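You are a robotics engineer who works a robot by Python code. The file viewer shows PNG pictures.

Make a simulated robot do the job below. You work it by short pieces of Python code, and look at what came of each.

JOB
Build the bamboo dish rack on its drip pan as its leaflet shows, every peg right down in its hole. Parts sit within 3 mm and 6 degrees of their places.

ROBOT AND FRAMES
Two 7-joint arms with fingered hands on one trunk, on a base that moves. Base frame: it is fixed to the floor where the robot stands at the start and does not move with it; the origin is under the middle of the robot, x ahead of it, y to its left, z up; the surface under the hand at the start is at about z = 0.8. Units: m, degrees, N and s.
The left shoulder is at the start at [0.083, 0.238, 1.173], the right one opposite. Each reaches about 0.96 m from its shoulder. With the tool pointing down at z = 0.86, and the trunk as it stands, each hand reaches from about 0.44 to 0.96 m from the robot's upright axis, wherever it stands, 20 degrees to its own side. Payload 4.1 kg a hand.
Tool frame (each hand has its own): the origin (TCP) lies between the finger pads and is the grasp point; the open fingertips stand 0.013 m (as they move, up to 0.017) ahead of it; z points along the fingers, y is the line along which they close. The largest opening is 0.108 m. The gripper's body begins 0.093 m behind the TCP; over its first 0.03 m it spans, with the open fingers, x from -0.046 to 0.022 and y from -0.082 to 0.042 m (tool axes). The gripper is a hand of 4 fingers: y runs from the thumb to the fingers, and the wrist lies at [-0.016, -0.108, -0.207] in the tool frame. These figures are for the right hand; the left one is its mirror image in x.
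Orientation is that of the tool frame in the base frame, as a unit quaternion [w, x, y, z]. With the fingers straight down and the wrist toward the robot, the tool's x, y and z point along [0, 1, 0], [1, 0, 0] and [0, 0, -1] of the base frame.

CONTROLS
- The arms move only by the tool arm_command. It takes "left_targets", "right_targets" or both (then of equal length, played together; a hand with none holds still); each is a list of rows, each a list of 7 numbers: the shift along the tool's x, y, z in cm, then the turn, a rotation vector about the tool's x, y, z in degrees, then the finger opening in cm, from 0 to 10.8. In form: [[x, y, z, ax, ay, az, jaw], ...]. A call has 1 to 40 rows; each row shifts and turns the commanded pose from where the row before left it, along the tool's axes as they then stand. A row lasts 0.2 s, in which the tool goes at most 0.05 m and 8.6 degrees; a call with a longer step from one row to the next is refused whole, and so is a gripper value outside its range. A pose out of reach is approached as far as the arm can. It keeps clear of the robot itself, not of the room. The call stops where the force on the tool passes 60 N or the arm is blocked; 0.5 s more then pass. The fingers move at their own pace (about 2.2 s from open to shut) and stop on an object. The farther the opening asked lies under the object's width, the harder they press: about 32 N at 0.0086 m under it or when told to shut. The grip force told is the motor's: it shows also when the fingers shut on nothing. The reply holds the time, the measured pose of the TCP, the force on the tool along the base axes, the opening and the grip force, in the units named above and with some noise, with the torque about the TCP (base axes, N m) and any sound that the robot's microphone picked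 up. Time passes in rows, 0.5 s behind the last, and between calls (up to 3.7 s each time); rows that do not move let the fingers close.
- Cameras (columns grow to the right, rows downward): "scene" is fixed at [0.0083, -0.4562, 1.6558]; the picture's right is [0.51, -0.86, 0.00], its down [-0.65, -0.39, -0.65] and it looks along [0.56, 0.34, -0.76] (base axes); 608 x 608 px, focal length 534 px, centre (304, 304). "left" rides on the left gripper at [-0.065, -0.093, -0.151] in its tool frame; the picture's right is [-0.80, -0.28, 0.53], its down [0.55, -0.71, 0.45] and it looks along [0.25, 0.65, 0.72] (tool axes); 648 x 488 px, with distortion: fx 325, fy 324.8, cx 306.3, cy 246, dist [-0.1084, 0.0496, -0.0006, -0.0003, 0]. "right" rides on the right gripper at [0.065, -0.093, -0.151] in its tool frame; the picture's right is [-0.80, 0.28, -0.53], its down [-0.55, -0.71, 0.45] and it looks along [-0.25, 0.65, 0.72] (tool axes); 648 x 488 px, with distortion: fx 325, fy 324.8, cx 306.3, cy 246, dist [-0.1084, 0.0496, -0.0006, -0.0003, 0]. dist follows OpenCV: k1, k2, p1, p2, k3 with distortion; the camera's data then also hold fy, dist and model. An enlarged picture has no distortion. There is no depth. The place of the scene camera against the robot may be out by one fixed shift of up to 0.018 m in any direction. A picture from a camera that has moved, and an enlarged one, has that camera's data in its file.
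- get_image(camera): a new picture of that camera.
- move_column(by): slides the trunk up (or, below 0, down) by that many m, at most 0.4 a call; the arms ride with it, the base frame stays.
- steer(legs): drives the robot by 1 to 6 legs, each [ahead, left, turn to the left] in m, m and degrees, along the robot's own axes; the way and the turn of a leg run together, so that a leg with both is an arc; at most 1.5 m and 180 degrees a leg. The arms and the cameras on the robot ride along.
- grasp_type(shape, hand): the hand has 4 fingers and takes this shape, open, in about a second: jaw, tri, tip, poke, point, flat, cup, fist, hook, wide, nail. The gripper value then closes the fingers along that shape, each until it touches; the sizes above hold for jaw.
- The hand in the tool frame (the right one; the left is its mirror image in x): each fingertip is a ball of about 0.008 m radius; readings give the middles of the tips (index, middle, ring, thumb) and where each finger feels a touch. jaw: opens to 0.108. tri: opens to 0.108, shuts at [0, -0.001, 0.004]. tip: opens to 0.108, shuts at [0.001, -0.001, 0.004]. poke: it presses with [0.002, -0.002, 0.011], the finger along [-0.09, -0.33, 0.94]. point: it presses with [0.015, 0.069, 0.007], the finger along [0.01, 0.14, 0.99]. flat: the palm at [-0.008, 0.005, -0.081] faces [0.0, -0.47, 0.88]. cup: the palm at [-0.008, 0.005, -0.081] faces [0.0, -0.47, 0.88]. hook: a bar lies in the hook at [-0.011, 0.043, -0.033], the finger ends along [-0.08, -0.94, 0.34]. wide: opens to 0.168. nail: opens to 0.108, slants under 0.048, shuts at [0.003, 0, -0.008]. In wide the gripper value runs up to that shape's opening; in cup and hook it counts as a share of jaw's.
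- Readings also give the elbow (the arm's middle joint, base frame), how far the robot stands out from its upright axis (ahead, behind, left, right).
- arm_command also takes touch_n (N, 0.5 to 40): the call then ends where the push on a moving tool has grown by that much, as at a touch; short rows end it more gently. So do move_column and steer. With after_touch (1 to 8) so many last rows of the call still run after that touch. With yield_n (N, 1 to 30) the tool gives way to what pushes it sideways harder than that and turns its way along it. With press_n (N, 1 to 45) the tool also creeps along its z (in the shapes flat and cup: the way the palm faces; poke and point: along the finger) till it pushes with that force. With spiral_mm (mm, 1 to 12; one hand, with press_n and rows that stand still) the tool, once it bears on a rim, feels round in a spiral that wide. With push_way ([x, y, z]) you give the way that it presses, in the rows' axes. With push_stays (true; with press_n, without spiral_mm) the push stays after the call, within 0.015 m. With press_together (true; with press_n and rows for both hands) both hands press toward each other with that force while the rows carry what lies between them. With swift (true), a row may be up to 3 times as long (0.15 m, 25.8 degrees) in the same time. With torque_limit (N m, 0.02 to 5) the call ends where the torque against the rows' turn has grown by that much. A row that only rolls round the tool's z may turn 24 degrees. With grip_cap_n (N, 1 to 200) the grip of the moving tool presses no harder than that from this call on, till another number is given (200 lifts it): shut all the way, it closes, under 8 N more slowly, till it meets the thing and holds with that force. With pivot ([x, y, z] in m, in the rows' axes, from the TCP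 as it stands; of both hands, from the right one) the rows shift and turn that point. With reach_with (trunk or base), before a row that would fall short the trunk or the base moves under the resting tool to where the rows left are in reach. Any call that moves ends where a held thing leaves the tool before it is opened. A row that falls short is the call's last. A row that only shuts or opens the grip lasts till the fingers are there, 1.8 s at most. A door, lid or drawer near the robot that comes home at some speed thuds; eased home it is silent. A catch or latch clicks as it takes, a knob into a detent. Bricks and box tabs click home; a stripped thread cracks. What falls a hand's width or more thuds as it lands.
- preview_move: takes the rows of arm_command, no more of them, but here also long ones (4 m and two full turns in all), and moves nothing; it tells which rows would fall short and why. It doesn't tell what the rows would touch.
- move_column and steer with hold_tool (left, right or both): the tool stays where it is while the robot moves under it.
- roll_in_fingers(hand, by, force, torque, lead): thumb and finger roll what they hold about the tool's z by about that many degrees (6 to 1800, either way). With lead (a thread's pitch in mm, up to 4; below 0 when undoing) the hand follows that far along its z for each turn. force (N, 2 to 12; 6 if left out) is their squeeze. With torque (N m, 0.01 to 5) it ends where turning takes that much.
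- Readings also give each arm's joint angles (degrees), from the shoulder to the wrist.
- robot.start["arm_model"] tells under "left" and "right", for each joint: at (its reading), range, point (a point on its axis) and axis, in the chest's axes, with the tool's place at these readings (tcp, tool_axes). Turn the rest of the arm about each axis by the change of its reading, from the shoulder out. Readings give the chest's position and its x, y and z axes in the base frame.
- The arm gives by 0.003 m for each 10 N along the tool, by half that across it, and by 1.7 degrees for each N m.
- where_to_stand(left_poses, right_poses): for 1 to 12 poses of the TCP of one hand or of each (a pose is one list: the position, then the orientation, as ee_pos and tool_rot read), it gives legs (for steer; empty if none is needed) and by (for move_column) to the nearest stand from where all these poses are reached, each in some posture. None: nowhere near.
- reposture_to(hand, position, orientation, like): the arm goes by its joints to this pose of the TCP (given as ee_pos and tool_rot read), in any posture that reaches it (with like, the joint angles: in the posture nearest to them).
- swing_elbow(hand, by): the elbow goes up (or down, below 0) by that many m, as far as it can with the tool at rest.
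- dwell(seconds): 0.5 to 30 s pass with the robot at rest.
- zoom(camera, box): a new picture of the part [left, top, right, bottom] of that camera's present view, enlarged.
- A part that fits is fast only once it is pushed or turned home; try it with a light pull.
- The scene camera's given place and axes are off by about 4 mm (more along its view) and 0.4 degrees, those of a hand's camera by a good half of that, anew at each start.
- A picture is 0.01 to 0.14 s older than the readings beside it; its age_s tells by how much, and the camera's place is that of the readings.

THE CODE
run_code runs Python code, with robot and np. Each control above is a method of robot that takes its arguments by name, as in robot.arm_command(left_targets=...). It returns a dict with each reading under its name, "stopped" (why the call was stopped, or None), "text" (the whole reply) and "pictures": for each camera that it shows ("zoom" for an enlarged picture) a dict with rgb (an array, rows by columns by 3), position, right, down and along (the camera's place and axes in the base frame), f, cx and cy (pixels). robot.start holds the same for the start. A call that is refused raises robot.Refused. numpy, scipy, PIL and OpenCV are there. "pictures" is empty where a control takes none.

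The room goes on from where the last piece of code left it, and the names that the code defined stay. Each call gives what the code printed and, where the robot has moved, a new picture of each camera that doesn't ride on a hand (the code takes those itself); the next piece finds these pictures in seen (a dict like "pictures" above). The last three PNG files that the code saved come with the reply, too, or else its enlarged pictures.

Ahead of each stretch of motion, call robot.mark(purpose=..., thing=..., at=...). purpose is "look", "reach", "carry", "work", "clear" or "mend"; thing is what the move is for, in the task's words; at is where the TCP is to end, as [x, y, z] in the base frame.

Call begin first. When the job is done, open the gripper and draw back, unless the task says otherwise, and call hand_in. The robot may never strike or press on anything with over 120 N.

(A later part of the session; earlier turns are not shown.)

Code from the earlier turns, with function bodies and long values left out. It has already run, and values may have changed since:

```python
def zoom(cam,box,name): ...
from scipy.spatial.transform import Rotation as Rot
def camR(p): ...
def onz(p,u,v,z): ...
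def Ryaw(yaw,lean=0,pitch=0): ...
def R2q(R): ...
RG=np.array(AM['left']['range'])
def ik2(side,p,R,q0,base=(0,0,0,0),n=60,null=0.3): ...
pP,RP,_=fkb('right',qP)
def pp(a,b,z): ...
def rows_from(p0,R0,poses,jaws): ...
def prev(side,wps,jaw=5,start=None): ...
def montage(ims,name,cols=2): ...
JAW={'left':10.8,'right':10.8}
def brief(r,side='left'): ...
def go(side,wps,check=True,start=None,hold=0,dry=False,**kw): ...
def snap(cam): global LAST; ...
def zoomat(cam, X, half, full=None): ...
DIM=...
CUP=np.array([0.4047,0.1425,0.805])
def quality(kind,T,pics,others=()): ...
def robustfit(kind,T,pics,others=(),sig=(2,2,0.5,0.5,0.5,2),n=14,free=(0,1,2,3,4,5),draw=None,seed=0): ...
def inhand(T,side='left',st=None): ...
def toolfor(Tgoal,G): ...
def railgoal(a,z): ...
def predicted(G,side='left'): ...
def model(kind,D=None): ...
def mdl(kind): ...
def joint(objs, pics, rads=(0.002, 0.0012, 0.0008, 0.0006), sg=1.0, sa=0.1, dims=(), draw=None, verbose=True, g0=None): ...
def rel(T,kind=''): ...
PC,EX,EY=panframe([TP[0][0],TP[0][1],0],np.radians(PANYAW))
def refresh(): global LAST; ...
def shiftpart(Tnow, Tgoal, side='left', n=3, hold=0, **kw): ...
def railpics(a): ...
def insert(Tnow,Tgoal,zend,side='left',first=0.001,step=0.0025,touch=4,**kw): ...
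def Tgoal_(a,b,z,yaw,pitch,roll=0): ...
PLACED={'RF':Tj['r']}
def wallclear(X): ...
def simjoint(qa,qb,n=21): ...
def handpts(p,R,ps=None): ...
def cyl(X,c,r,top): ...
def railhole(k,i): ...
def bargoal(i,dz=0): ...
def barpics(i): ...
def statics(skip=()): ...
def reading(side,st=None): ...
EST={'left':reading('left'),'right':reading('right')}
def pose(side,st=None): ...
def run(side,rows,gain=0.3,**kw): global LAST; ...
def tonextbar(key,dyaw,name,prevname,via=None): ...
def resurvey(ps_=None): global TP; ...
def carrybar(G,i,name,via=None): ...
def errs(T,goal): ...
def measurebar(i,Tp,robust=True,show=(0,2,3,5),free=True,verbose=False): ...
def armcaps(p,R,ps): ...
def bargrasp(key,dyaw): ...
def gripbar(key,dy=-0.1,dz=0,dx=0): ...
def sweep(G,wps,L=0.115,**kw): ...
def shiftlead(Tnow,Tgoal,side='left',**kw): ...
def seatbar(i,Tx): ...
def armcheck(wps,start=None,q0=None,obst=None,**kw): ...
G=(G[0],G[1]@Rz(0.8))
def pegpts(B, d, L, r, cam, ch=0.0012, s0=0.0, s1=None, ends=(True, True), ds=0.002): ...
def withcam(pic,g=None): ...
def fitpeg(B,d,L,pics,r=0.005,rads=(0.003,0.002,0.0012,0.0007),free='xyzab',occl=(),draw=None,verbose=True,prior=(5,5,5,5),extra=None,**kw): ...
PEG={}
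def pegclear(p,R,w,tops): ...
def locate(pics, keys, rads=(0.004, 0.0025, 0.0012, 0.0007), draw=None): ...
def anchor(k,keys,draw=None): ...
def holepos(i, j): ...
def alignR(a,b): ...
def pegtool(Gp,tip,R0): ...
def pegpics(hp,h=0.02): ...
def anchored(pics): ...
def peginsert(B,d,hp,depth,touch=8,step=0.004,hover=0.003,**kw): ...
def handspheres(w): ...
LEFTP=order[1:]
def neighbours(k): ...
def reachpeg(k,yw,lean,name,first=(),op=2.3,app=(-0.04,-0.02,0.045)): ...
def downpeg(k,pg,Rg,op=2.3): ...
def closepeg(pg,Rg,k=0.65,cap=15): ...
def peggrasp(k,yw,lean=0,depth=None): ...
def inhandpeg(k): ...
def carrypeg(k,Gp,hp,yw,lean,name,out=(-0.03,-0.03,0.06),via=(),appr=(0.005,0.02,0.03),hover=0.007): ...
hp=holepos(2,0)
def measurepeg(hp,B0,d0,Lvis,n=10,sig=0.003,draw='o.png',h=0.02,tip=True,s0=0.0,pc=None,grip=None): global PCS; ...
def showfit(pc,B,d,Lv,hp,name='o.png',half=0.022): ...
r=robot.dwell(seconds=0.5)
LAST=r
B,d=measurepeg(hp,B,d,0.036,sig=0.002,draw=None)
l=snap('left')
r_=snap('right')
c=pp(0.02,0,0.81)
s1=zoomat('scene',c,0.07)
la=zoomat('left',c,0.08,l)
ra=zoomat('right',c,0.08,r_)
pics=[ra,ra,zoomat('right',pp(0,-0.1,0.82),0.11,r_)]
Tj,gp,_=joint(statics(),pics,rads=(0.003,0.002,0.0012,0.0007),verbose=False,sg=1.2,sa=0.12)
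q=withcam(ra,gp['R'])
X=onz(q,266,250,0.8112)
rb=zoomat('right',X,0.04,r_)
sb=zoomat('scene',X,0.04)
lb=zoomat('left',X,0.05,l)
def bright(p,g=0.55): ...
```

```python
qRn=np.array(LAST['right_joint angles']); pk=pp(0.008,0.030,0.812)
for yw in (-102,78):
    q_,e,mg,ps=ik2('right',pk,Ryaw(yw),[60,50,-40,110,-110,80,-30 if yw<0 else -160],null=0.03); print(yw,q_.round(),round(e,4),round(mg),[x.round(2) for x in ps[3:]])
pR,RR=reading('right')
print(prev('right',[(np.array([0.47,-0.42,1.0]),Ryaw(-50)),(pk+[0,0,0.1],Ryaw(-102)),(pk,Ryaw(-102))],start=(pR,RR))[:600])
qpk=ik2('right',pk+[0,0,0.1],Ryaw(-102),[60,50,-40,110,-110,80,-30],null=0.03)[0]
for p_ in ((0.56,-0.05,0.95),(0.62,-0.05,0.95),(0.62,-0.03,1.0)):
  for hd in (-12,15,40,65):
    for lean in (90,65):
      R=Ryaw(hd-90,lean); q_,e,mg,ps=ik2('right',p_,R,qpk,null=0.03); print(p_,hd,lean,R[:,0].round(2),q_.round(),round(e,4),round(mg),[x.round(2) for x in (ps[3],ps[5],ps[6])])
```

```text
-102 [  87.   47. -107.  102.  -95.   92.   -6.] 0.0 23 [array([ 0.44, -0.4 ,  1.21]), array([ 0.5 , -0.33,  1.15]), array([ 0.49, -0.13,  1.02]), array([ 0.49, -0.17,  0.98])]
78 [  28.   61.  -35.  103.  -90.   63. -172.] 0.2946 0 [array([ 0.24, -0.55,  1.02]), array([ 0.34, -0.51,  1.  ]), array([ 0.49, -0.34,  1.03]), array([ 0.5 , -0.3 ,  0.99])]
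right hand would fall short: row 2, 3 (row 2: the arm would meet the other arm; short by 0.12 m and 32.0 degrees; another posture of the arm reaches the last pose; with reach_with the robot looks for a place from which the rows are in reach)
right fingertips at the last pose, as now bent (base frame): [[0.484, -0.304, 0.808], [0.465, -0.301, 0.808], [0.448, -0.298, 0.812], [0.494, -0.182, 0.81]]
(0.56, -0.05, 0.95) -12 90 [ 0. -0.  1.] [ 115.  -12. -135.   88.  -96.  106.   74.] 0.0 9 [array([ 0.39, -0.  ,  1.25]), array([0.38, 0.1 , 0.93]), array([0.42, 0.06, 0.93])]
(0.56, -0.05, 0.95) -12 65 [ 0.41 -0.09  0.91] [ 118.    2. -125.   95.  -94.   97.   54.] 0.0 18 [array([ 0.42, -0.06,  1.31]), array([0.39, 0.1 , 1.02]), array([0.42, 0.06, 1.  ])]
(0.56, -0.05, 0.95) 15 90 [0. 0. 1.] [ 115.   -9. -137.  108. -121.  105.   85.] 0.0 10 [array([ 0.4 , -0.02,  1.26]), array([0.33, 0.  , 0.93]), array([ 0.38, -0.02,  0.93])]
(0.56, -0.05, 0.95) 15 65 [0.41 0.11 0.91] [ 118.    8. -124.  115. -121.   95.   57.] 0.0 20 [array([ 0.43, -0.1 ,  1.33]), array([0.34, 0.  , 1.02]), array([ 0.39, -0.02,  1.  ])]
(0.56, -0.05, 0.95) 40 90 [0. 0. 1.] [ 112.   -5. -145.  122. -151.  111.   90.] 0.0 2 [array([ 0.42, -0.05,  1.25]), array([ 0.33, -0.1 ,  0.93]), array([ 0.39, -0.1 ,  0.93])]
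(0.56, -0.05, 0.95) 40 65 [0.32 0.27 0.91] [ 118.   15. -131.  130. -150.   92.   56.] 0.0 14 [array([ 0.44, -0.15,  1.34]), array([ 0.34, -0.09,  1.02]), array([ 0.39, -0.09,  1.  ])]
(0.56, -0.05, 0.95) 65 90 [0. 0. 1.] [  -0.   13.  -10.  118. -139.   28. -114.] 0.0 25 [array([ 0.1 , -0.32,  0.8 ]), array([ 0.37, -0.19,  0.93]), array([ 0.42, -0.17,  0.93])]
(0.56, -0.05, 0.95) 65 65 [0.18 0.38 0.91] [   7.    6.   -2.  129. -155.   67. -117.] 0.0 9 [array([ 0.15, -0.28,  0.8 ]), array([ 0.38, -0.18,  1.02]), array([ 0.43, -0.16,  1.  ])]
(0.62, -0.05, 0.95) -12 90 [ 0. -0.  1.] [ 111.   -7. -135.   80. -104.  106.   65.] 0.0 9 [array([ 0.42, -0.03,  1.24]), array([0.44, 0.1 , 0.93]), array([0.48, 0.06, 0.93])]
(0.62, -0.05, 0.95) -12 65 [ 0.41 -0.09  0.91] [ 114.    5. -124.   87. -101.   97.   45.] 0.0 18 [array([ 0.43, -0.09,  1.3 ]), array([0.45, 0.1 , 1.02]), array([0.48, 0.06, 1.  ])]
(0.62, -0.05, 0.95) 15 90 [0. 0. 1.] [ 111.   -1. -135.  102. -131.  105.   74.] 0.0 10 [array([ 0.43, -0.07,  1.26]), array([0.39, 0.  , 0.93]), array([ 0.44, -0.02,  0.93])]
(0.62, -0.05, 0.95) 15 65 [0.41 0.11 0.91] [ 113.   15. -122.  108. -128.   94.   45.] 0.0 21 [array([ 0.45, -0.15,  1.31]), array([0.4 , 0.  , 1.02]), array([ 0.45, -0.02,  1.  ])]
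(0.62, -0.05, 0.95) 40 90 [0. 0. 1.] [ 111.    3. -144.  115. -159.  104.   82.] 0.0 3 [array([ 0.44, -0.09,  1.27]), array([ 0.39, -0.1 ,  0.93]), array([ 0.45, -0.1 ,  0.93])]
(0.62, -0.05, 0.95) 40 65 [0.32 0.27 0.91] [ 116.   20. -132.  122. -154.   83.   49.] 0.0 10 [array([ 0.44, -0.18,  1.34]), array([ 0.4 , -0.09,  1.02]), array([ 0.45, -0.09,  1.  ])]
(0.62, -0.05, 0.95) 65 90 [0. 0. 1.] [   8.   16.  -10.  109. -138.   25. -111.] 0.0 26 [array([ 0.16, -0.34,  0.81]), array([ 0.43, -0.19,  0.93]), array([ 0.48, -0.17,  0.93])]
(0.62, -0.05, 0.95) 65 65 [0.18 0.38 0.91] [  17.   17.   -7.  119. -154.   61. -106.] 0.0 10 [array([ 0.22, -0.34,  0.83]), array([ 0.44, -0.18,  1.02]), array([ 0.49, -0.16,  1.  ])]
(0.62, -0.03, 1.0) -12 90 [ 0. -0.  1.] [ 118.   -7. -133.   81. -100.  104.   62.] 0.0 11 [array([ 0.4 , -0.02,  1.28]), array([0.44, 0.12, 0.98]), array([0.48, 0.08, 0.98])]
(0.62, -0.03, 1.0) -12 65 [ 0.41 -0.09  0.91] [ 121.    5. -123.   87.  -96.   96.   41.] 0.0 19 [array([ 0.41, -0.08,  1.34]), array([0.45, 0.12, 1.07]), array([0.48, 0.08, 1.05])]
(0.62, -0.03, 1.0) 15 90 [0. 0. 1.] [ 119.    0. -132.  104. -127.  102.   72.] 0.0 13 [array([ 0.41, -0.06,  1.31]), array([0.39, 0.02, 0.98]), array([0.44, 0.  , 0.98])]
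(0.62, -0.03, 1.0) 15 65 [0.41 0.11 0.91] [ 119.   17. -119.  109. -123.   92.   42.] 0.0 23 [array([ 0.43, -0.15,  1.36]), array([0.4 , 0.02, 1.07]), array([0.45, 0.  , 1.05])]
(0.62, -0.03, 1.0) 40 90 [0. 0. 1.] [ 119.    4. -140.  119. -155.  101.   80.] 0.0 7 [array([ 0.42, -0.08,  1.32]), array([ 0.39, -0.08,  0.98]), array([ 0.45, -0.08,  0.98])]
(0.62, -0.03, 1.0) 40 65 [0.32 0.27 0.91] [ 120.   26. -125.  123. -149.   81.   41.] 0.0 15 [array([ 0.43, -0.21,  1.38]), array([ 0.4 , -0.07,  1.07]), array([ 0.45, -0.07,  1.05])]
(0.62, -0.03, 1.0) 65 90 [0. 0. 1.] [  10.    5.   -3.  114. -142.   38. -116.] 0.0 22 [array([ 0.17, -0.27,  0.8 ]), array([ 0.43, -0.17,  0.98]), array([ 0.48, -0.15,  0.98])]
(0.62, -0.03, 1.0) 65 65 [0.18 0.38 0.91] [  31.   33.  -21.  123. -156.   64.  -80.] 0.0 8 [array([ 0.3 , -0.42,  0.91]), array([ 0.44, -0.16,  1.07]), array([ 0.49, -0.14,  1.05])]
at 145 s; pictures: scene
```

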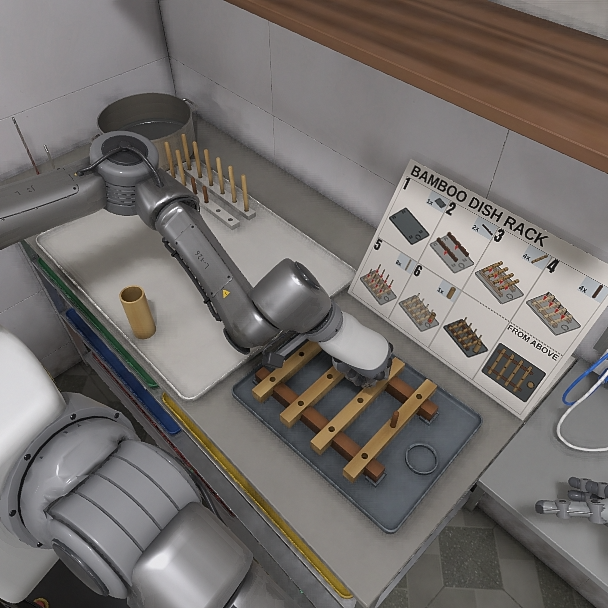

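```python
import inspect
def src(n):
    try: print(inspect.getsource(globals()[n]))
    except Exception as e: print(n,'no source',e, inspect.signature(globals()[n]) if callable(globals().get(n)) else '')
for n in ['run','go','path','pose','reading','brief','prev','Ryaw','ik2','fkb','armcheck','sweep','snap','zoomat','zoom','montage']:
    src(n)
```

```text
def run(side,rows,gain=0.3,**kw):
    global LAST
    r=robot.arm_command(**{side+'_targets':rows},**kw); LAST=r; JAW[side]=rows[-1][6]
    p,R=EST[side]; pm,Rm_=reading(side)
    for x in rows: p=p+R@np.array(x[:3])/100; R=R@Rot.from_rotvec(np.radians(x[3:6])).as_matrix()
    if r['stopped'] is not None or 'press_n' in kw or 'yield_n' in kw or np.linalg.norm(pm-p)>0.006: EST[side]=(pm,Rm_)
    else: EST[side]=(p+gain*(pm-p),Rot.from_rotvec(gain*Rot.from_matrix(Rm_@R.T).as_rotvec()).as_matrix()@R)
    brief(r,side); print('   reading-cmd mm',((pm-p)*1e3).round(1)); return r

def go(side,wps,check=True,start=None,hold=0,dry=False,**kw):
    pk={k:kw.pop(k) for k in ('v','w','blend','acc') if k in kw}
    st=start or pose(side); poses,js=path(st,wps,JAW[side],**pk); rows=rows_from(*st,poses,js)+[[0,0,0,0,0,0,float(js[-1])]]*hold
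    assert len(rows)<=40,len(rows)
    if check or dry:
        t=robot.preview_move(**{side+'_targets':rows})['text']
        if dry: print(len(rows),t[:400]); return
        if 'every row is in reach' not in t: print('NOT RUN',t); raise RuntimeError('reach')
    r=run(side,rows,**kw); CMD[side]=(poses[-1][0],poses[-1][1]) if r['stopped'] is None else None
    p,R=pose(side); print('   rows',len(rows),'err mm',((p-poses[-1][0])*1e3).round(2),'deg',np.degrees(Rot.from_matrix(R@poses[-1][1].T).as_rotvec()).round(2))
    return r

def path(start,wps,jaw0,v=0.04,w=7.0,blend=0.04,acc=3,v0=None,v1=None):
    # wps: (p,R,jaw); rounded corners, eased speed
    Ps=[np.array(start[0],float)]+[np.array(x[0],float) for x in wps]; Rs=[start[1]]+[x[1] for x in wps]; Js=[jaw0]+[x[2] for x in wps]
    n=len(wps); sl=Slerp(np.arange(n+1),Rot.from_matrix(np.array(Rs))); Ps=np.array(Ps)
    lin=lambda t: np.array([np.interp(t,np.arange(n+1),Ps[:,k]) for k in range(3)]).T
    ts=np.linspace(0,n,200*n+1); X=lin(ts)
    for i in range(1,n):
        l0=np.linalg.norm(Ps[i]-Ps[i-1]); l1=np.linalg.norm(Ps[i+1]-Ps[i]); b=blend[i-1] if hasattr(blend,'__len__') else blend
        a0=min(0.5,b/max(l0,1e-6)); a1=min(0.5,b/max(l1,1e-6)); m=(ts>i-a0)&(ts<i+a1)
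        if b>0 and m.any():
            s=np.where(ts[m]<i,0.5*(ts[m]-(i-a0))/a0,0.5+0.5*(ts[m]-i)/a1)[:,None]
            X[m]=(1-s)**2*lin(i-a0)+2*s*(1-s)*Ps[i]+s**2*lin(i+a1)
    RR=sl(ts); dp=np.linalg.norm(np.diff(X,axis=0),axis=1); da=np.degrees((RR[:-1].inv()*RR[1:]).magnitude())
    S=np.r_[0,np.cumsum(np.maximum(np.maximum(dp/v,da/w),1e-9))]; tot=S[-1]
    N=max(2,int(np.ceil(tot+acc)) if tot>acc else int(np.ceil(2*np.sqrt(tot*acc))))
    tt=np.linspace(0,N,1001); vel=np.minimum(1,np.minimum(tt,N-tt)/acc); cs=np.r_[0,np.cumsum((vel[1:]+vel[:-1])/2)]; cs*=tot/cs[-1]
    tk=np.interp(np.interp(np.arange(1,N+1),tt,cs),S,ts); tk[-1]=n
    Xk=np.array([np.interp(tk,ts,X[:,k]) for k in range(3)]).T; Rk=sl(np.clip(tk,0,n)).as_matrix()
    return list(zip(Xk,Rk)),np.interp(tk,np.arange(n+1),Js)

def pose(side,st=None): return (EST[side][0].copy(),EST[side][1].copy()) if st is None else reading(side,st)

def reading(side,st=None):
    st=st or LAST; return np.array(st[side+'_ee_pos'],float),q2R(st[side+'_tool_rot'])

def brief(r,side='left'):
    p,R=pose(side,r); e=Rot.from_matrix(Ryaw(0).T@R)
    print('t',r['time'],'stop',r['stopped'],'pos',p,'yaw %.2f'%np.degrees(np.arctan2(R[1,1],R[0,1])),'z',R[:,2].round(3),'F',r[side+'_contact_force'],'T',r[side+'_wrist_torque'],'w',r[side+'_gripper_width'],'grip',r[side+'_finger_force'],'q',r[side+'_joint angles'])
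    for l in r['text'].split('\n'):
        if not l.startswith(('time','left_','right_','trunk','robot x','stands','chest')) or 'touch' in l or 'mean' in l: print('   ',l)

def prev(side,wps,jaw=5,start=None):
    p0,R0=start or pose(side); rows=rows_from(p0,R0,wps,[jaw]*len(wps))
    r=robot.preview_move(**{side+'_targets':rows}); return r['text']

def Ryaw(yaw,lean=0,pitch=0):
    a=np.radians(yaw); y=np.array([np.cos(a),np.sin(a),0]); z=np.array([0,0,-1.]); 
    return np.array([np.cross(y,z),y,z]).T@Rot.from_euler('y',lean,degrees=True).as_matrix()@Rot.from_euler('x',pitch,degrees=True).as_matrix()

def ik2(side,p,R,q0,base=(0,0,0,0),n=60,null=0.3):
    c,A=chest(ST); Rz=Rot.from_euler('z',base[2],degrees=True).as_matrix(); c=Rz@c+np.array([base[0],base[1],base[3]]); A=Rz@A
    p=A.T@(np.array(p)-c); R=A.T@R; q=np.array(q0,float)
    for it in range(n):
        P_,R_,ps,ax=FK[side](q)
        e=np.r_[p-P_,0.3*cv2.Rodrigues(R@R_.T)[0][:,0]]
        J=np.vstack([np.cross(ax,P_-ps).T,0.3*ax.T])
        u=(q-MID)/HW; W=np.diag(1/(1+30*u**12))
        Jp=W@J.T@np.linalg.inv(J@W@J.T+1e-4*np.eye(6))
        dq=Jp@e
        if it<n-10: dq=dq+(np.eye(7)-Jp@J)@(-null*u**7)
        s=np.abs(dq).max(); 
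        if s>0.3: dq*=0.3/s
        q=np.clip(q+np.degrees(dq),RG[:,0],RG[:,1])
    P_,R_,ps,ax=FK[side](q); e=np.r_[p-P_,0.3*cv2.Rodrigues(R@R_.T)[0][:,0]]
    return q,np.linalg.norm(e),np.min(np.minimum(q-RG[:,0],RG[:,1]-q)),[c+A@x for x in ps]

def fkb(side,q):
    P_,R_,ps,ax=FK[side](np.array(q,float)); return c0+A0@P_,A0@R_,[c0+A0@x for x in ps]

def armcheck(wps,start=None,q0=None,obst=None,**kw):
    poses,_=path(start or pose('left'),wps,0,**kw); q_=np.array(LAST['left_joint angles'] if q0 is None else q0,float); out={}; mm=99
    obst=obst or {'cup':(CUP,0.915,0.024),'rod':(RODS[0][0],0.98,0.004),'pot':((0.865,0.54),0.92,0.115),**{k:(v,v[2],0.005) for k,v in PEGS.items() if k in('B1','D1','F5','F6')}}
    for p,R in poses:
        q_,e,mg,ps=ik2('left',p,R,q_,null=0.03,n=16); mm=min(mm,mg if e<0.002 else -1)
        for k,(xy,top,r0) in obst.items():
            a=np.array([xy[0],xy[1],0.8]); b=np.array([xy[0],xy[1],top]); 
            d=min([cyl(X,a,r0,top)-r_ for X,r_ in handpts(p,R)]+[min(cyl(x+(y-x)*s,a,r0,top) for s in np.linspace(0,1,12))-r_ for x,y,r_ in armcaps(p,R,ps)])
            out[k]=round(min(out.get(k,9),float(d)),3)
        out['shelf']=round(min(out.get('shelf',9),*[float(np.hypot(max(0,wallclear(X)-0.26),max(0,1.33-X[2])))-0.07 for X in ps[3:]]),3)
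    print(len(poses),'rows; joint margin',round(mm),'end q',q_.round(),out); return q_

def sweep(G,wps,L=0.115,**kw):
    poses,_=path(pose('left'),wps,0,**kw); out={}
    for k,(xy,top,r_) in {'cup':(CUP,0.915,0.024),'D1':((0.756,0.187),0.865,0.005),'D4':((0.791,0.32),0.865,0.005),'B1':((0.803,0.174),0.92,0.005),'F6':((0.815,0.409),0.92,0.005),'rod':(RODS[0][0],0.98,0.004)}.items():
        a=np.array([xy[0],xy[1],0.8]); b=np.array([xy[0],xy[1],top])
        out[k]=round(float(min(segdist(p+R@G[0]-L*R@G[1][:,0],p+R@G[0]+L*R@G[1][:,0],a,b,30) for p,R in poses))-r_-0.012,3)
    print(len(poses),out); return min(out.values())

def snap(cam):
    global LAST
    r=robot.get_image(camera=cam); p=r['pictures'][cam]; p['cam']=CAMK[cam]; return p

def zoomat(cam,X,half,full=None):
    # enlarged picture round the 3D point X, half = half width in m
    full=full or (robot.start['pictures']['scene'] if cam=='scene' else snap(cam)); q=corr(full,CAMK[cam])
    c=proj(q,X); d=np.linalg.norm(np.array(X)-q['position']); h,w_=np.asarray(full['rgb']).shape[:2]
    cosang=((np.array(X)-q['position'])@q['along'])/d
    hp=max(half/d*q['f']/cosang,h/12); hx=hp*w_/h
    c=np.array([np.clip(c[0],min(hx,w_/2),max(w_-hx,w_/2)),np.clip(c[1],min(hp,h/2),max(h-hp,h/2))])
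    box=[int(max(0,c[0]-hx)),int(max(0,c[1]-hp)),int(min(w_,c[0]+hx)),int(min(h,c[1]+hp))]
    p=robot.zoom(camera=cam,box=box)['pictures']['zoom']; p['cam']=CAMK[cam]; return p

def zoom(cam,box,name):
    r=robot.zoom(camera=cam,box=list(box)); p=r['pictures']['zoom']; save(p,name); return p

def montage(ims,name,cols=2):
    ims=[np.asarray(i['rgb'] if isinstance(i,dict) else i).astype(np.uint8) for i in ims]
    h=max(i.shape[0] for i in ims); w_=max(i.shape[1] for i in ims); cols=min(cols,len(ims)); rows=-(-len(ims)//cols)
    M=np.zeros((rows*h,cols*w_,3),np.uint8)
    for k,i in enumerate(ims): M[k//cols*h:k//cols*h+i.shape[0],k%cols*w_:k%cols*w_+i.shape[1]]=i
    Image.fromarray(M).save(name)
at 145 s; pictures: none, as the robot has not moved
```

```python
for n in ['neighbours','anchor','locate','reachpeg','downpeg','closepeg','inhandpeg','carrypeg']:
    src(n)
s1=zoomat('scene',pp(0,0,0.82),0.2); r_=snap('right'); l_=snap('left'); r1=zoomat('right',pp(0.02,0.03,0.82),0.08,r_); s0=zoom('scene',[0,0,608,608],'s0.png')
montage([s0,s1,r1,l_],'o.png')
```

```text
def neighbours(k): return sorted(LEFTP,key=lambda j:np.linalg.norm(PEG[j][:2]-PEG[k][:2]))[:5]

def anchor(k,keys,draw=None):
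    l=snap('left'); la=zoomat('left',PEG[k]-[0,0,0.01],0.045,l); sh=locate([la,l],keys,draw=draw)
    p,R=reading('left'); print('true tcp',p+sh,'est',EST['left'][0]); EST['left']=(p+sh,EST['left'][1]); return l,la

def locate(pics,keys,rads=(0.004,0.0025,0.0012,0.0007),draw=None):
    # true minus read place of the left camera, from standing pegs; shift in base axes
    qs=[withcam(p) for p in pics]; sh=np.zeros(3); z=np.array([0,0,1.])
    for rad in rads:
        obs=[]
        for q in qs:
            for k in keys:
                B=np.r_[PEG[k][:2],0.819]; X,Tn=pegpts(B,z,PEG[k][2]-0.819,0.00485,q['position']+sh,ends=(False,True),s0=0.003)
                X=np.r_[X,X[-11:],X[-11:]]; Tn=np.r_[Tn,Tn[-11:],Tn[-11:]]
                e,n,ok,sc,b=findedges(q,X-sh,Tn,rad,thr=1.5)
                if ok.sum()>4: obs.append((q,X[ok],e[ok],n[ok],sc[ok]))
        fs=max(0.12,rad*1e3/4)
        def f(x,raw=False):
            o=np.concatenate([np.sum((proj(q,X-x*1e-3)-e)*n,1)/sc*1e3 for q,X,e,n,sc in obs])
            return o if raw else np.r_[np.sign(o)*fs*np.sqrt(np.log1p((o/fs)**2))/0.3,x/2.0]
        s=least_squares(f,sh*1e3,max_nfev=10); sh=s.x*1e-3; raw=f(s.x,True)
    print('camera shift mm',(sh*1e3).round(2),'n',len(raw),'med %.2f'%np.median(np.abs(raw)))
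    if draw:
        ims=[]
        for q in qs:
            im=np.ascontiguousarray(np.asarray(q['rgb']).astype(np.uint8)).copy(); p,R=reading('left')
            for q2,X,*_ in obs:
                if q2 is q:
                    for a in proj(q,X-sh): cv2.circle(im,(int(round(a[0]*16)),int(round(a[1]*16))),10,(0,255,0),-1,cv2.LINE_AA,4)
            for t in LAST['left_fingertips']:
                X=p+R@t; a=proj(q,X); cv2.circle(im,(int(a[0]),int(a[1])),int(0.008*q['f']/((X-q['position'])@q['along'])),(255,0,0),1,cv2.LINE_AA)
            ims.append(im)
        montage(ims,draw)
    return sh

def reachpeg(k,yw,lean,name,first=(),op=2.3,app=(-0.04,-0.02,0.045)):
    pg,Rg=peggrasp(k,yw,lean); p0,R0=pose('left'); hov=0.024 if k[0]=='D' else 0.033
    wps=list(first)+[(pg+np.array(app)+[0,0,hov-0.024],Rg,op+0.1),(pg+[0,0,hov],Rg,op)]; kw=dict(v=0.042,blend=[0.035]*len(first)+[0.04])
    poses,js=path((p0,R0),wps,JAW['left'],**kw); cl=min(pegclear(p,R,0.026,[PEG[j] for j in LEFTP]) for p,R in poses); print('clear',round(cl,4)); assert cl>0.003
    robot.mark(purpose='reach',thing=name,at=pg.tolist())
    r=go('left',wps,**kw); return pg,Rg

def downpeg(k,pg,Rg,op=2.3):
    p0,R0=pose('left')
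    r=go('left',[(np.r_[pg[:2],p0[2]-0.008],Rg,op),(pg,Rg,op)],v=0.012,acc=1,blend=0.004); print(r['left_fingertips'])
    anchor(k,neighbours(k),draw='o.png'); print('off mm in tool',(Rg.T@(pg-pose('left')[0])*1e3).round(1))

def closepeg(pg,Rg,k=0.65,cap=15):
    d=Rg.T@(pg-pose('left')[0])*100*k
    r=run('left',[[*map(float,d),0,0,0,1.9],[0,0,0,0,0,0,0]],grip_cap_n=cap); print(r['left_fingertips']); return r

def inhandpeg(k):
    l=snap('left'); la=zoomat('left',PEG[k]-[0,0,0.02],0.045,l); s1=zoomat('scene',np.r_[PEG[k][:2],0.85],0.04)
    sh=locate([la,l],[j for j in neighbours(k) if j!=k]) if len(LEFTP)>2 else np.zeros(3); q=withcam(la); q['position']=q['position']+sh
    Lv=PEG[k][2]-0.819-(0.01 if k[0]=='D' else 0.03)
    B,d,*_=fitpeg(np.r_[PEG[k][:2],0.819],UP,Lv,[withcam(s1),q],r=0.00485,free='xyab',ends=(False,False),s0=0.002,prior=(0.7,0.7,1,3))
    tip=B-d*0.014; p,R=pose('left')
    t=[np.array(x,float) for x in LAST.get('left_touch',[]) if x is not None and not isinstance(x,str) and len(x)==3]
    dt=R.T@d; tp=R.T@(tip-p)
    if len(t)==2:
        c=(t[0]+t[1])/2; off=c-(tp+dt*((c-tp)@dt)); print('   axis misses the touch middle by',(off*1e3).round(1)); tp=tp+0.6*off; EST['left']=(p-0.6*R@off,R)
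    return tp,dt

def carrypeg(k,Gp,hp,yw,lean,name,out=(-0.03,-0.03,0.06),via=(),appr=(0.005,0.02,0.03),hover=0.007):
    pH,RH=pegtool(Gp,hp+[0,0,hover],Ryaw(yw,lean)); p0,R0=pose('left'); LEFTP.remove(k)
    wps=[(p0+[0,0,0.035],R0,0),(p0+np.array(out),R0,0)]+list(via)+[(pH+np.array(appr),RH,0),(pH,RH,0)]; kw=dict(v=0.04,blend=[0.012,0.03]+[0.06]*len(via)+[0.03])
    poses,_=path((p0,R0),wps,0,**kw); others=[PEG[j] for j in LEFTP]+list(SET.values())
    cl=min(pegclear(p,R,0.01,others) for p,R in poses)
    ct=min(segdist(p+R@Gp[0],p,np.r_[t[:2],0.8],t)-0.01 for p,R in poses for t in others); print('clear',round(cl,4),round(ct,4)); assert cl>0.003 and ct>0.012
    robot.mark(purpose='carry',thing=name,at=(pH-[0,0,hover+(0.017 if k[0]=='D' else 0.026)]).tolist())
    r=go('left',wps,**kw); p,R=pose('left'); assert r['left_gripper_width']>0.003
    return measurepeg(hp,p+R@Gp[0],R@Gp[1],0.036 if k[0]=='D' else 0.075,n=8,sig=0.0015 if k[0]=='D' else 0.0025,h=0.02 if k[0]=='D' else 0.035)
at 145 s; pictures: s0.png, o.png
```

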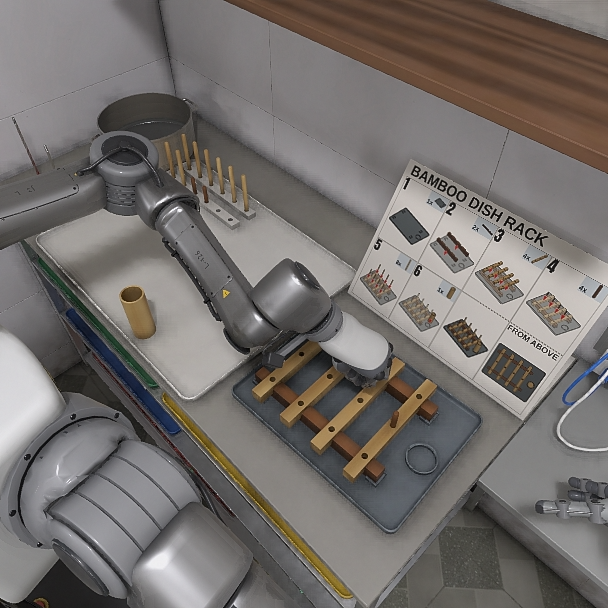

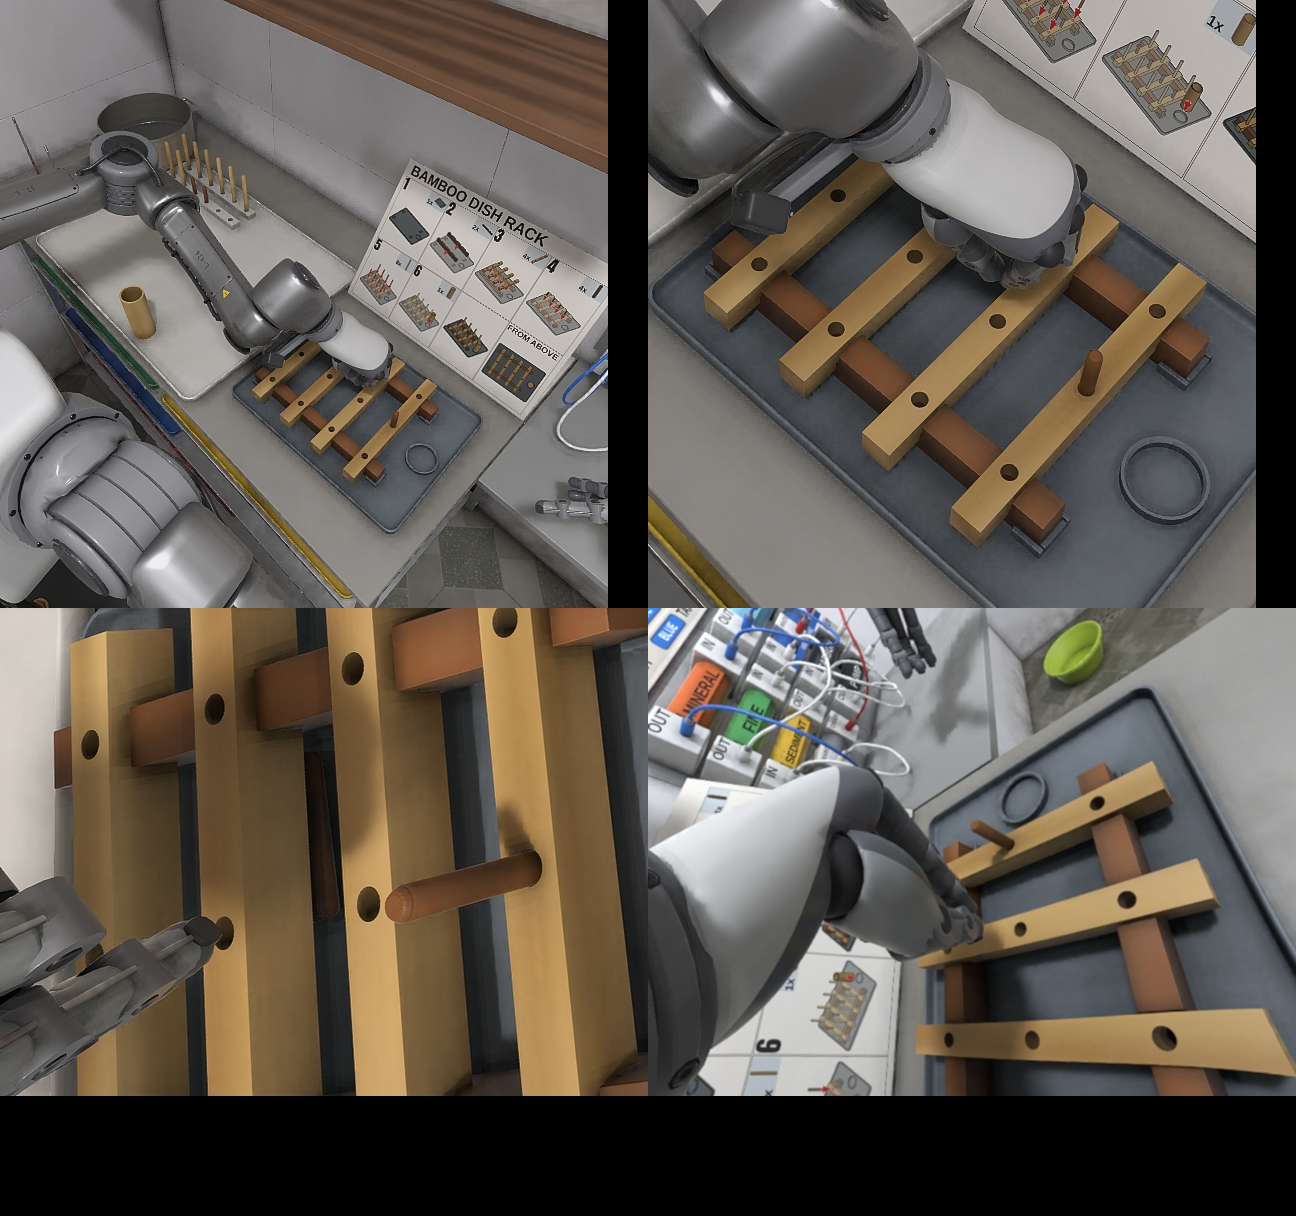

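```python
rng=np.random.default_rng(0)
def iks(side,p,R,n=40,base=(0,0,0,0),top=4):
    out=[]
    for i in range(n):
        q,e,mg,ps=ik2(side,p,R,RG[:,0]+rng.random(7)*(RG[:,1]-RG[:,0]),base=base,n=80)
        if e<0.002 and not any(np.abs(q-o[1]).max()<25 for o in out): out.append((mg,q,ps))
    out.sort(key=lambda o:-o[0]); return out[:top]
print(RG.T)
pk=pp(0.015,0.031,0.812)
for yw in (-102,78):
  for dz in (0,):
    for mg,q,ps in iks('right',pk,Ryaw(yw),base=(0,0,0,dz)): print(yw,dz,round(mg),q.round(),'elbow',ps[3].round(2),'wrist',ps[5].round(2))
print(robot.where_to_stand(right_poses=[[*pk,*R2q(Ryaw(78))]])['text'])
print(robot.where_to_stand(right_poses=[[*pk,*R2q(Ryaw(-102))]])['text'])
print(RP, np.degrees(np.arctan2(RP[1,1],RP[0,1])))
for k in PLACED: print(k,rel(PLACED[k]))
print(DIM['bar'])
```

```text
[[ -66.  -23. -147.    2. -164. -115. -172.]
 [ 170.  147.  147.  144.  164.  115.  172.]]
-102 0 26 [  90.   46. -112.  100.  -93.   89.   -7.] elbow [ 0.44 -0.39  1.22] wrist [ 0.5  -0.13  1.02]
-102 0 7 [  94.   46. -118.  124.   88.  -85. -165.] elbow [ 0.44 -0.38  1.25] wrist [ 0.5  -0.13  1.02]
78 0 43 [ 25.  60. -32. 101. -88.  65. 128.] elbow [ 0.23 -0.55  1.  ] wrist [ 0.49 -0.35  1.02]
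78 0 42 [ 40.  72. -60. 102. -74.  47. 124.] elbow [ 0.25 -0.57  1.09] wrist [ 0.49 -0.35  1.02]
78 0 40 [ 59.  76. -88. 104. -59.  33. 116.] elbow [ 0.28 -0.57  1.16] wrist [ 0.49 -0.35  1.02]
78 0 20 [ 21.  59. -29. 124.  81. -68. -29.] elbow [ 0.21 -0.55  0.99] wrist [ 0.49 -0.35  1.02]
legs: []
by: -0.1
legs: []
by: 0.0
[[ 0.7335  0.6792  0.0242]
 [ 0.3476 -0.4055  0.8455]
 [ 0.5841 -0.6118 -0.5335]] -30.83737072169746
RF a 75.09 b -0.25 z 806.40 | yaw 90.01 pitch 0.00 roll 0.00
RN a -74.95 b -0.31 z 806.40 | yaw 89.98 pitch 0.00 roll 0.00
X3 a -0.27 b -104.44 z 819.70 | yaw 0.01 pitch 0.00 roll 0.00
X2 a -0.33 b -35.23 z 819.70 | yaw -0.05 pitch 0.00 roll 0.00
X1 a -0.06 b 35.34 z 819.70 | yaw -0.21 pitch 0.00 roll 0.00
X0 a 0.60 b 105.56 z 819.70 | yaw 0.10 pitch 0.00 roll 0.00
{'L': 0.23, 'W': 0.022, 'H': 0.0218, 'nd': 0.008, 'nw': 0.023, 'pitch': 0.075, 'hd': 0.0106}
at 145 s; pictures: scene
```

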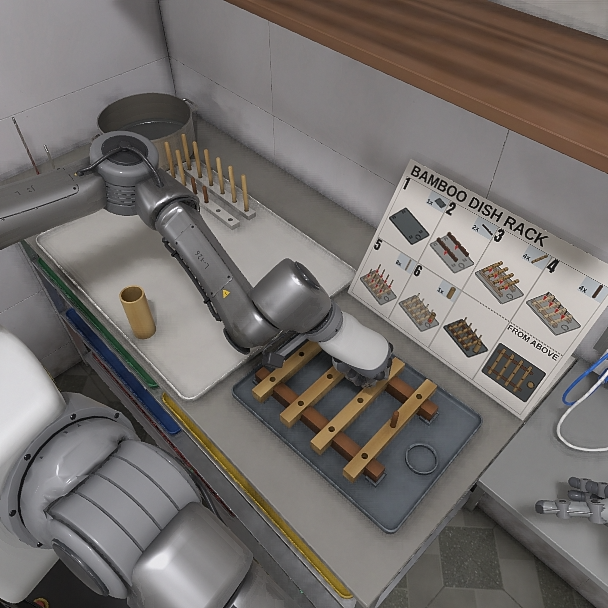

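```python
def body(side,p,R,ps):
    m=np.array([-1,1,1]) if side=='right' else np.ones(3); f=lambda v:p+R@(np.array(v)*m)
    S=[(f([0.01,0.025,-0.05]),0.035),(f([0,-0.035,-0.05]),0.02),(f([0.012,0,-0.11]),0.045),(f([0.015,-0.06,-0.15]),0.045),(f([-0.065,-0.093,-0.151]),0.03),(ps[5],0.07),(ps[6],0.06)]
    for a,b,r_ in ((ps[1],ps[3],0.07),(ps[3],ps[4],0.06),(ps[4],ps[5],0.052),(ps[5],ps[6],0.055),(ps[6],f([0.012,-0.03,-0.12]),0.045)):
        S+=[(a+(b-a)*s,r_) for s in np.linspace(0,1,6)]
    return np.array([s[0] for s in S]),np.array([s[1] for s in S])
def envclear(B):
    X,r_=B; o={}
    o['shelf']=min(np.hypot(max(0,wallclear(x)-0.26),max(0,1.33-x[2]))-r for x,r in zip(X,r_))
    o['wall']=min(wallclear(x)-r for x,r in zip(X,r_))
    o['cup']=min(cyl(x,np.array([*CUP[:2],0.8]),0.024,0.915)-r for x,r in zip(X,r_))
    o['pegs']=min(cyl(x,np.r_[PEG[k][:2],0.8],0.005,PEG[k][2])-r for x,r in zip(X,r_) for k in ('B1','B3','B6','F5') if k in LEFTP) if 'B1' in LEFTP else 9
    o['low']=min(x[2]-r-0.885 if x[1]<-0.07 else x[2]-r-0.815 for x,r in zip(X,r_))
    o['leaf']=min([(wallclear(x)-0.175+(x[2]-0.8)*0.5)*0.89-r for x,r in zip(X,r_) if x[1]<-0.1 and x[2]<1.15]+[9])
    return {k:round(float(v),3) for k,v in o.items()}
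def armarm(B1,B2): return float((np.linalg.norm(B1[0][:,None]-B2[0][None],axis=2)-B1[1][:,None]-B2[1][None]).min())
qRpick=np.array([90,46,-112,100,-93,89,-7.]); qL=np.array(LAST['left_joint angles'],float)
res=[]
for H in ([0.50,0.0,0.92],[0.56,0.02,0.92],[0.50,-0.03,0.97],[0.6,0.0,0.92]):
  H=np.array(H)
  for yw in (-75,-60,-45,-30,-15):
    for ln in (45,60,75):
        RR_=Ryaw(yw,ln); q,e,mg,ps=ik2('right',H,RR_,qRpick,n=50,null=0.1)
        if e>0.002 or mg<12: continue
        BR=body('right',H,RR_,ps); ec=envclear(BR)
        if min(ec.values())<0.03: continue
        d=RR_[:,0]; pL=H+d*0.036
        for ro in range(-150,-10,15):
            R0_=Ryaw(ro); RL=alignR(R0_[:,2],-d)@R0_
            q2,e2,mg2,ps2=ik2('left',pL,RL,qL,n=40,null=0.1)
            if e2>0.002 or mg2<12: continue
            BL=body('left',pL,RL,ps2); ec2=envclear(BL); aa=armarm(BR,BL)
            if min(ec2.values())<0.03 or aa<0.0: continue
            res.append((min(mg,mg2),H,yw,ln,ro,q.round(),q2.round(),round(aa,3),min(ec.values()),min(ec2.values()),round(np.abs(q-qRpick).max()),round(np.abs(q2-qL).max())))
res.sort(key=lambda r:-r[0]); print(len(res))
for r_ in res[:25]: print(round(r_[0]),*r_[1:])
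```

```text
245
32 [0.6  0.   0.92] -60 45 -75 [ 110.   21. -113.  109. -127.   83.   18.] [ 62.  33. -44.  73. 122. -77. -18.] 0.04 0.077 0.09 34 77
32 [0.6  0.   0.92] -60 45 -60 [ 110.   21. -113.  109. -127.   83.   18.] [ 65.  39. -52.  81. 120. -67.  -2.] 0.043 0.077 0.109 34 75
32 [0.6  0.   0.92] -60 45 -45 [ 110.   21. -113.  109. -127.   83.   18.] [ 70.  43. -61.  88. 115. -60.  17.] 0.047 0.077 0.119 34 71
32 [0.6  0.   0.92] -60 45 -30 [ 110.   21. -113.  109. -127.   83.   18.] [ 74.  45. -67.  92. 108. -59.  37.] 0.05 0.077 0.116 34 63
32 [0.6  0.   0.92] -60 45 -15 [ 110.   21. -113.  109. -127.   83.   18.] [ 75.  44. -68.  95. 100. -64.  56.] 0.05 0.077 0.113 34 56
30 [0.56 0.02 0.92] -60 45 -90 [ 114.   15. -114.  111. -123.   85.   24.] [ 56.  34. -37.  77. 125. -84. -30.] 0.037 0.086 0.086 31 81
30 [0.56 0.02 0.92] -60 45 -75 [ 114.   15. -114.  111. -123.   85.   24.] [ 58.  40. -44.  86. 123. -73. -15.] 0.04 0.086 0.114 31 78
30 [0.56 0.02 0.92] -60 45 -60 [ 114.   15. -114.  111. -123.   85.   24.] [ 62.  46. -54.  93. 120. -63.   2.] 0.043 0.086 0.124 31 76
30 [0.56 0.02 0.92] -60 45 -45 [ 114.   15. -114.  111. -123.   85.   24.] [ 68.  50. -63.  99. 115. -56.  20.] 0.047 0.086 0.119 31 70
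30 [0.56 0.02 0.92] -60 45 -30 [ 114.   15. -114.  111. -123.   85.   24.] [ 72.  51. -67. 103. 106. -56.  42.] 0.05 0.086 0.116 31 62
30 [0.56 0.02 0.92] -60 45 -15 [ 114.   15. -114.  111. -123.   85.   24.] [ 73.  50. -67. 105.  98. -63.  61.] 0.05 0.086 0.113 31 53
28 [0.6  0.   0.92] -75 45 -75 [ 112.   15. -114.   99. -114.   87.   23.] [ 70.  30. -50.  64. 122. -84. -16.] 0.043 0.081 0.099 31 78
28 [0.6  0.   0.92] -75 45 -60 [ 112.   15. -114.   99. -114.   87.   23.] [ 72.  35. -58.  73. 120. -76.   1.] 0.047 0.081 0.118 31 75
28 [0.6  0.   0.92] -75 45 -45 [ 112.   15. -114.   99. -114.   87.   23.] [ 76.  38. -65.  80. 115. -71.  18.] 0.05 0.081 0.116 31 71
28 [0.6  0.   0.92] -75 45 -30 [ 112.   15. -114.   99. -114.   87.   23.] [ 79.  39. -70.  84. 110. -70.  36.] 0.05 0.081 0.113 31 65
28 [0.6  0.   0.92] -75 45 -15 [ 112.   15. -114.   99. -114.   87.   23.] [ 82.  38. -73.  86. 104. -74.  53.] 0.05 0.081 0.108 31 60
27 [0.6  0.   0.92] -60 45 -90 [ 110.   21. -113.  109. -127.   83.   18.] [ 62.  28. -38.  63. 125. -88. -35.] 0.037 0.077 0.064 34 80
27 [0.56 0.02 0.92] -75 45 -75 [ 115.   10. -114.  102. -109.   88.   28.] [ 65.  37. -50.  79. 123. -80. -11.] 0.043 0.064 0.114 36 78
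27 [0.56 0.02 0.92] -75 45 -60 [ 115.   10. -114.  102. -109.   88.   28.] [ 69.  42. -59.  86. 120. -71.   5.] 0.047 0.064 0.119 36 76
27 [0.56 0.02 0.92] -75 45 -45 [ 115.   10. -114.  102. -109.   88.   28.] [ 74.  44. -66.  92. 115. -67.  23.] 0.05 0.064 0.116 36 70
27 [0.56 0.02 0.92] -75 45 -30 [ 115.   10. -114.  102. -109.   88.   28.] [ 77.  45. -70.  96. 108. -67.  41.] 0.05 0.064 0.113 36 64
27 [0.56 0.02 0.92] -75 45 -15 [ 115.   10. -114.  102. -109.   88.   28.] [ 80.  44. -72.  97. 102. -72.  59.] 0.05 0.064 0.112 36 58
27 [0.5  0.   0.92] -75 45 -90 [ 119.    7. -116.  112. -106.   88.   40.] [ 59.  35. -45.  88. 125. -81. -18.] 0.04 0.08 0.122 47 80
27 [0.5  0.   0.92] -75 45 -75 [ 119.    7. -116.  112. -106.   88.   40.] [ 63.  41. -53.  95. 122. -71.  -3.] 0.043 0.08 0.124 47 78
27 [0.5  0.   0.92] -75 45 -60 [ 119.    7. -116.  112. -106.   88.   40.] [ 69.  46. -62. 101. 118. -63.  13.] 0.047 0.08 0.119 47 74
at 145 s; pictures: none, as the robot has not moved
```

```python
for n in list(globals()):
    v=globals()[n]
    if n.startswith('G') and isinstance(v,tuple) and len(v)==2 and np.shape(v[1])==(3,3):
        print(n,(v[0]*1e3).round(1),Rot.from_matrix(v[1]@np.diag([1,-1,-1.])).as_euler('ZYX',degrees=True).round(1))
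print(EST['left'][0],reading('left')[0])
print(PLACED['X1'])
```

```text
G [ 5.9 -3.1 18.9] [-4.1  6.9 -0.6]
[ 0.4664 -0.3027  0.9008] [ 0.466  -0.3005  0.9007]
(array([ 0.4813, -0.2353,  0.8197]), array([[ 0.9768,  0.214 ,  0.    ],
       [-0.214 ,  0.9768,  0.    ],
       [ 0.    ,  0.    ,  1.    ]]))
at 145 s; pictures: none, as the robot has not moved
```

```python
Gb=(G[0].copy(),G[1].copy())
pgb,Rgb=toolfor(PLACED['X1'],Gb); print(pgb,np.degrees(np.arctan2(Rgb[1,1],Rgb[0,1])),Rgb[:,2])
robot.mark(purpose='mend',thing='second crossbar, over the fallen short peg',at=pgb.tolist())
r=go('left',[(pgb+[0,0,0.047],Rgb,5.0)],v=0.025,w=6)
r=robot.grasp_type(shape='jaw',hand='left'); LAST=r; JAW['left']=10.8; brief(r)
p0,R0=pose('left')
n=7; poses=[(p0+(pgb+[0,0,0.022]-p0)*s,Rgb) for s in (0.02,0.08,0.2,0.4,0.65,0.88,1.0)]
r=run('left',rows_from(p0,R0,poses,[9.7,8.6,7.5,6.4,5.3,4.2,3.6])); print(r['left_fingertips'])
def leftshift(show=None,skip=(),c=None):
    l=snap('left'); c=pp(0,0.035,0.83) if c is None else c
    pics=[zoomat('left',c-EX*0.06,0.06,l),zoomat('left',c+EX*0.06,0.06,l),l]
    Tj,gp,_=joint(statics(skip),pics,rads=(0.004,0.003,0.002,0.0012,0.0007),verbose=True,sg=2.0,sa=0.1,draw=show)
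    g=gp['left']; Rc=camR(l); X=reading('left')[0]
    # shift of the true tool against its reading, at the TCP
    d=Rc@g[:3]+np.cross(Rc@g[3:],X-np.array(l['position'])); print('true - read at TCP mm',(d*1e3).round(2),'rot',np.degrees(Rc@g[3:]).round(2)); return d,l
d,l=leftshift('o.png')
```

```text
[ 0.477  -0.2373  0.8392] -106.38635053161221 [-0.1156  0.0355 -0.9927]
t 146.8 stop None pos [ 0.4763 -0.2373  0.8857] yaw -106.69 z [-0.118  0.033 -0.992] F [-0.6, 0.1, 0.2] T [-0.01, -0.02, 0.03] w 0.0353 grip 0.0 q [86.7, 14.2, -80.0, 91.8, 102.8, -48.8, -17.5]
    left joints allow a turn about the tool's z of: [80.0, -180.0]
   reading-cmd mm [-0.7  0.  -0.5]
   rows 9 err mm [-0.2   0.01 -0.15] deg [-0.05  0.05 -0.09]
t 147.8 stop None pos [ 0.4764 -0.2374  0.8857] yaw -106.70 z [-0.118  0.035 -0.992] F [0.0, -0.4, -0.2] T [0.02, 0.02, -0.01] w 0.1021 grip 0.0 q [86.7, 14.1, -80.0, 91.7, 102.8, -48.8, -17.4]
t 149.7 stop None pos [ 0.4758 -0.2366  0.8615] yaw -106.59 z [-0.118  0.035 -0.992] F [-0.4, 0.1, 0.8] T [0.02, 0.03, 0.02] w 0.0383 grip 1.6 q [86.1, 13.5, -81.9, 90.5, 103.0, -47.1, -18.8]
    left joints allow a turn about the tool's z of: [70.0, -180.0]
   reading-cmd mm [-1.2  0.7  0.3]
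[[-0.0095, 0.025, 0.0044], [0.0095, 0.0281, 0.0051], [0.0272, 0.0274, 0.0002], [0.0018, -0.0268, 0.0025]]
L0:RN:57/0.25 L0:X3:11/0.03 L0:X2:64/0.14 L0:X1:118/0.08 L0:X0:28/0.08 L1:RF:37/0.16 L1:X2:13/0.14 L1:X1:95/0.07 L1:X0:19/0.05 L2:pan:79/0.51 L2:RF:43/0.16 L2:RN:114/0.18 L2:X3:94/0.50 L2:X2:99/0.30 L2:X1:169/0.22 L2:X0:138/0.16
  cam L [-1.12  0.67  2.37] [-0.185  0.02  -0.065]
Traceback (most recent call last):
  File "code110", line 17, in <module>
    d,l=leftshift('o.png')
        ~~~~~~~~~^^^^^^^^^
  File "code110", line 14, in leftshift
    g=gp['left']; Rc=camR(l); X=reading('left')[0]
      ~~^^^^^^^^
KeyError: 'left'
at 150 s; pictures: scene, o.png
```

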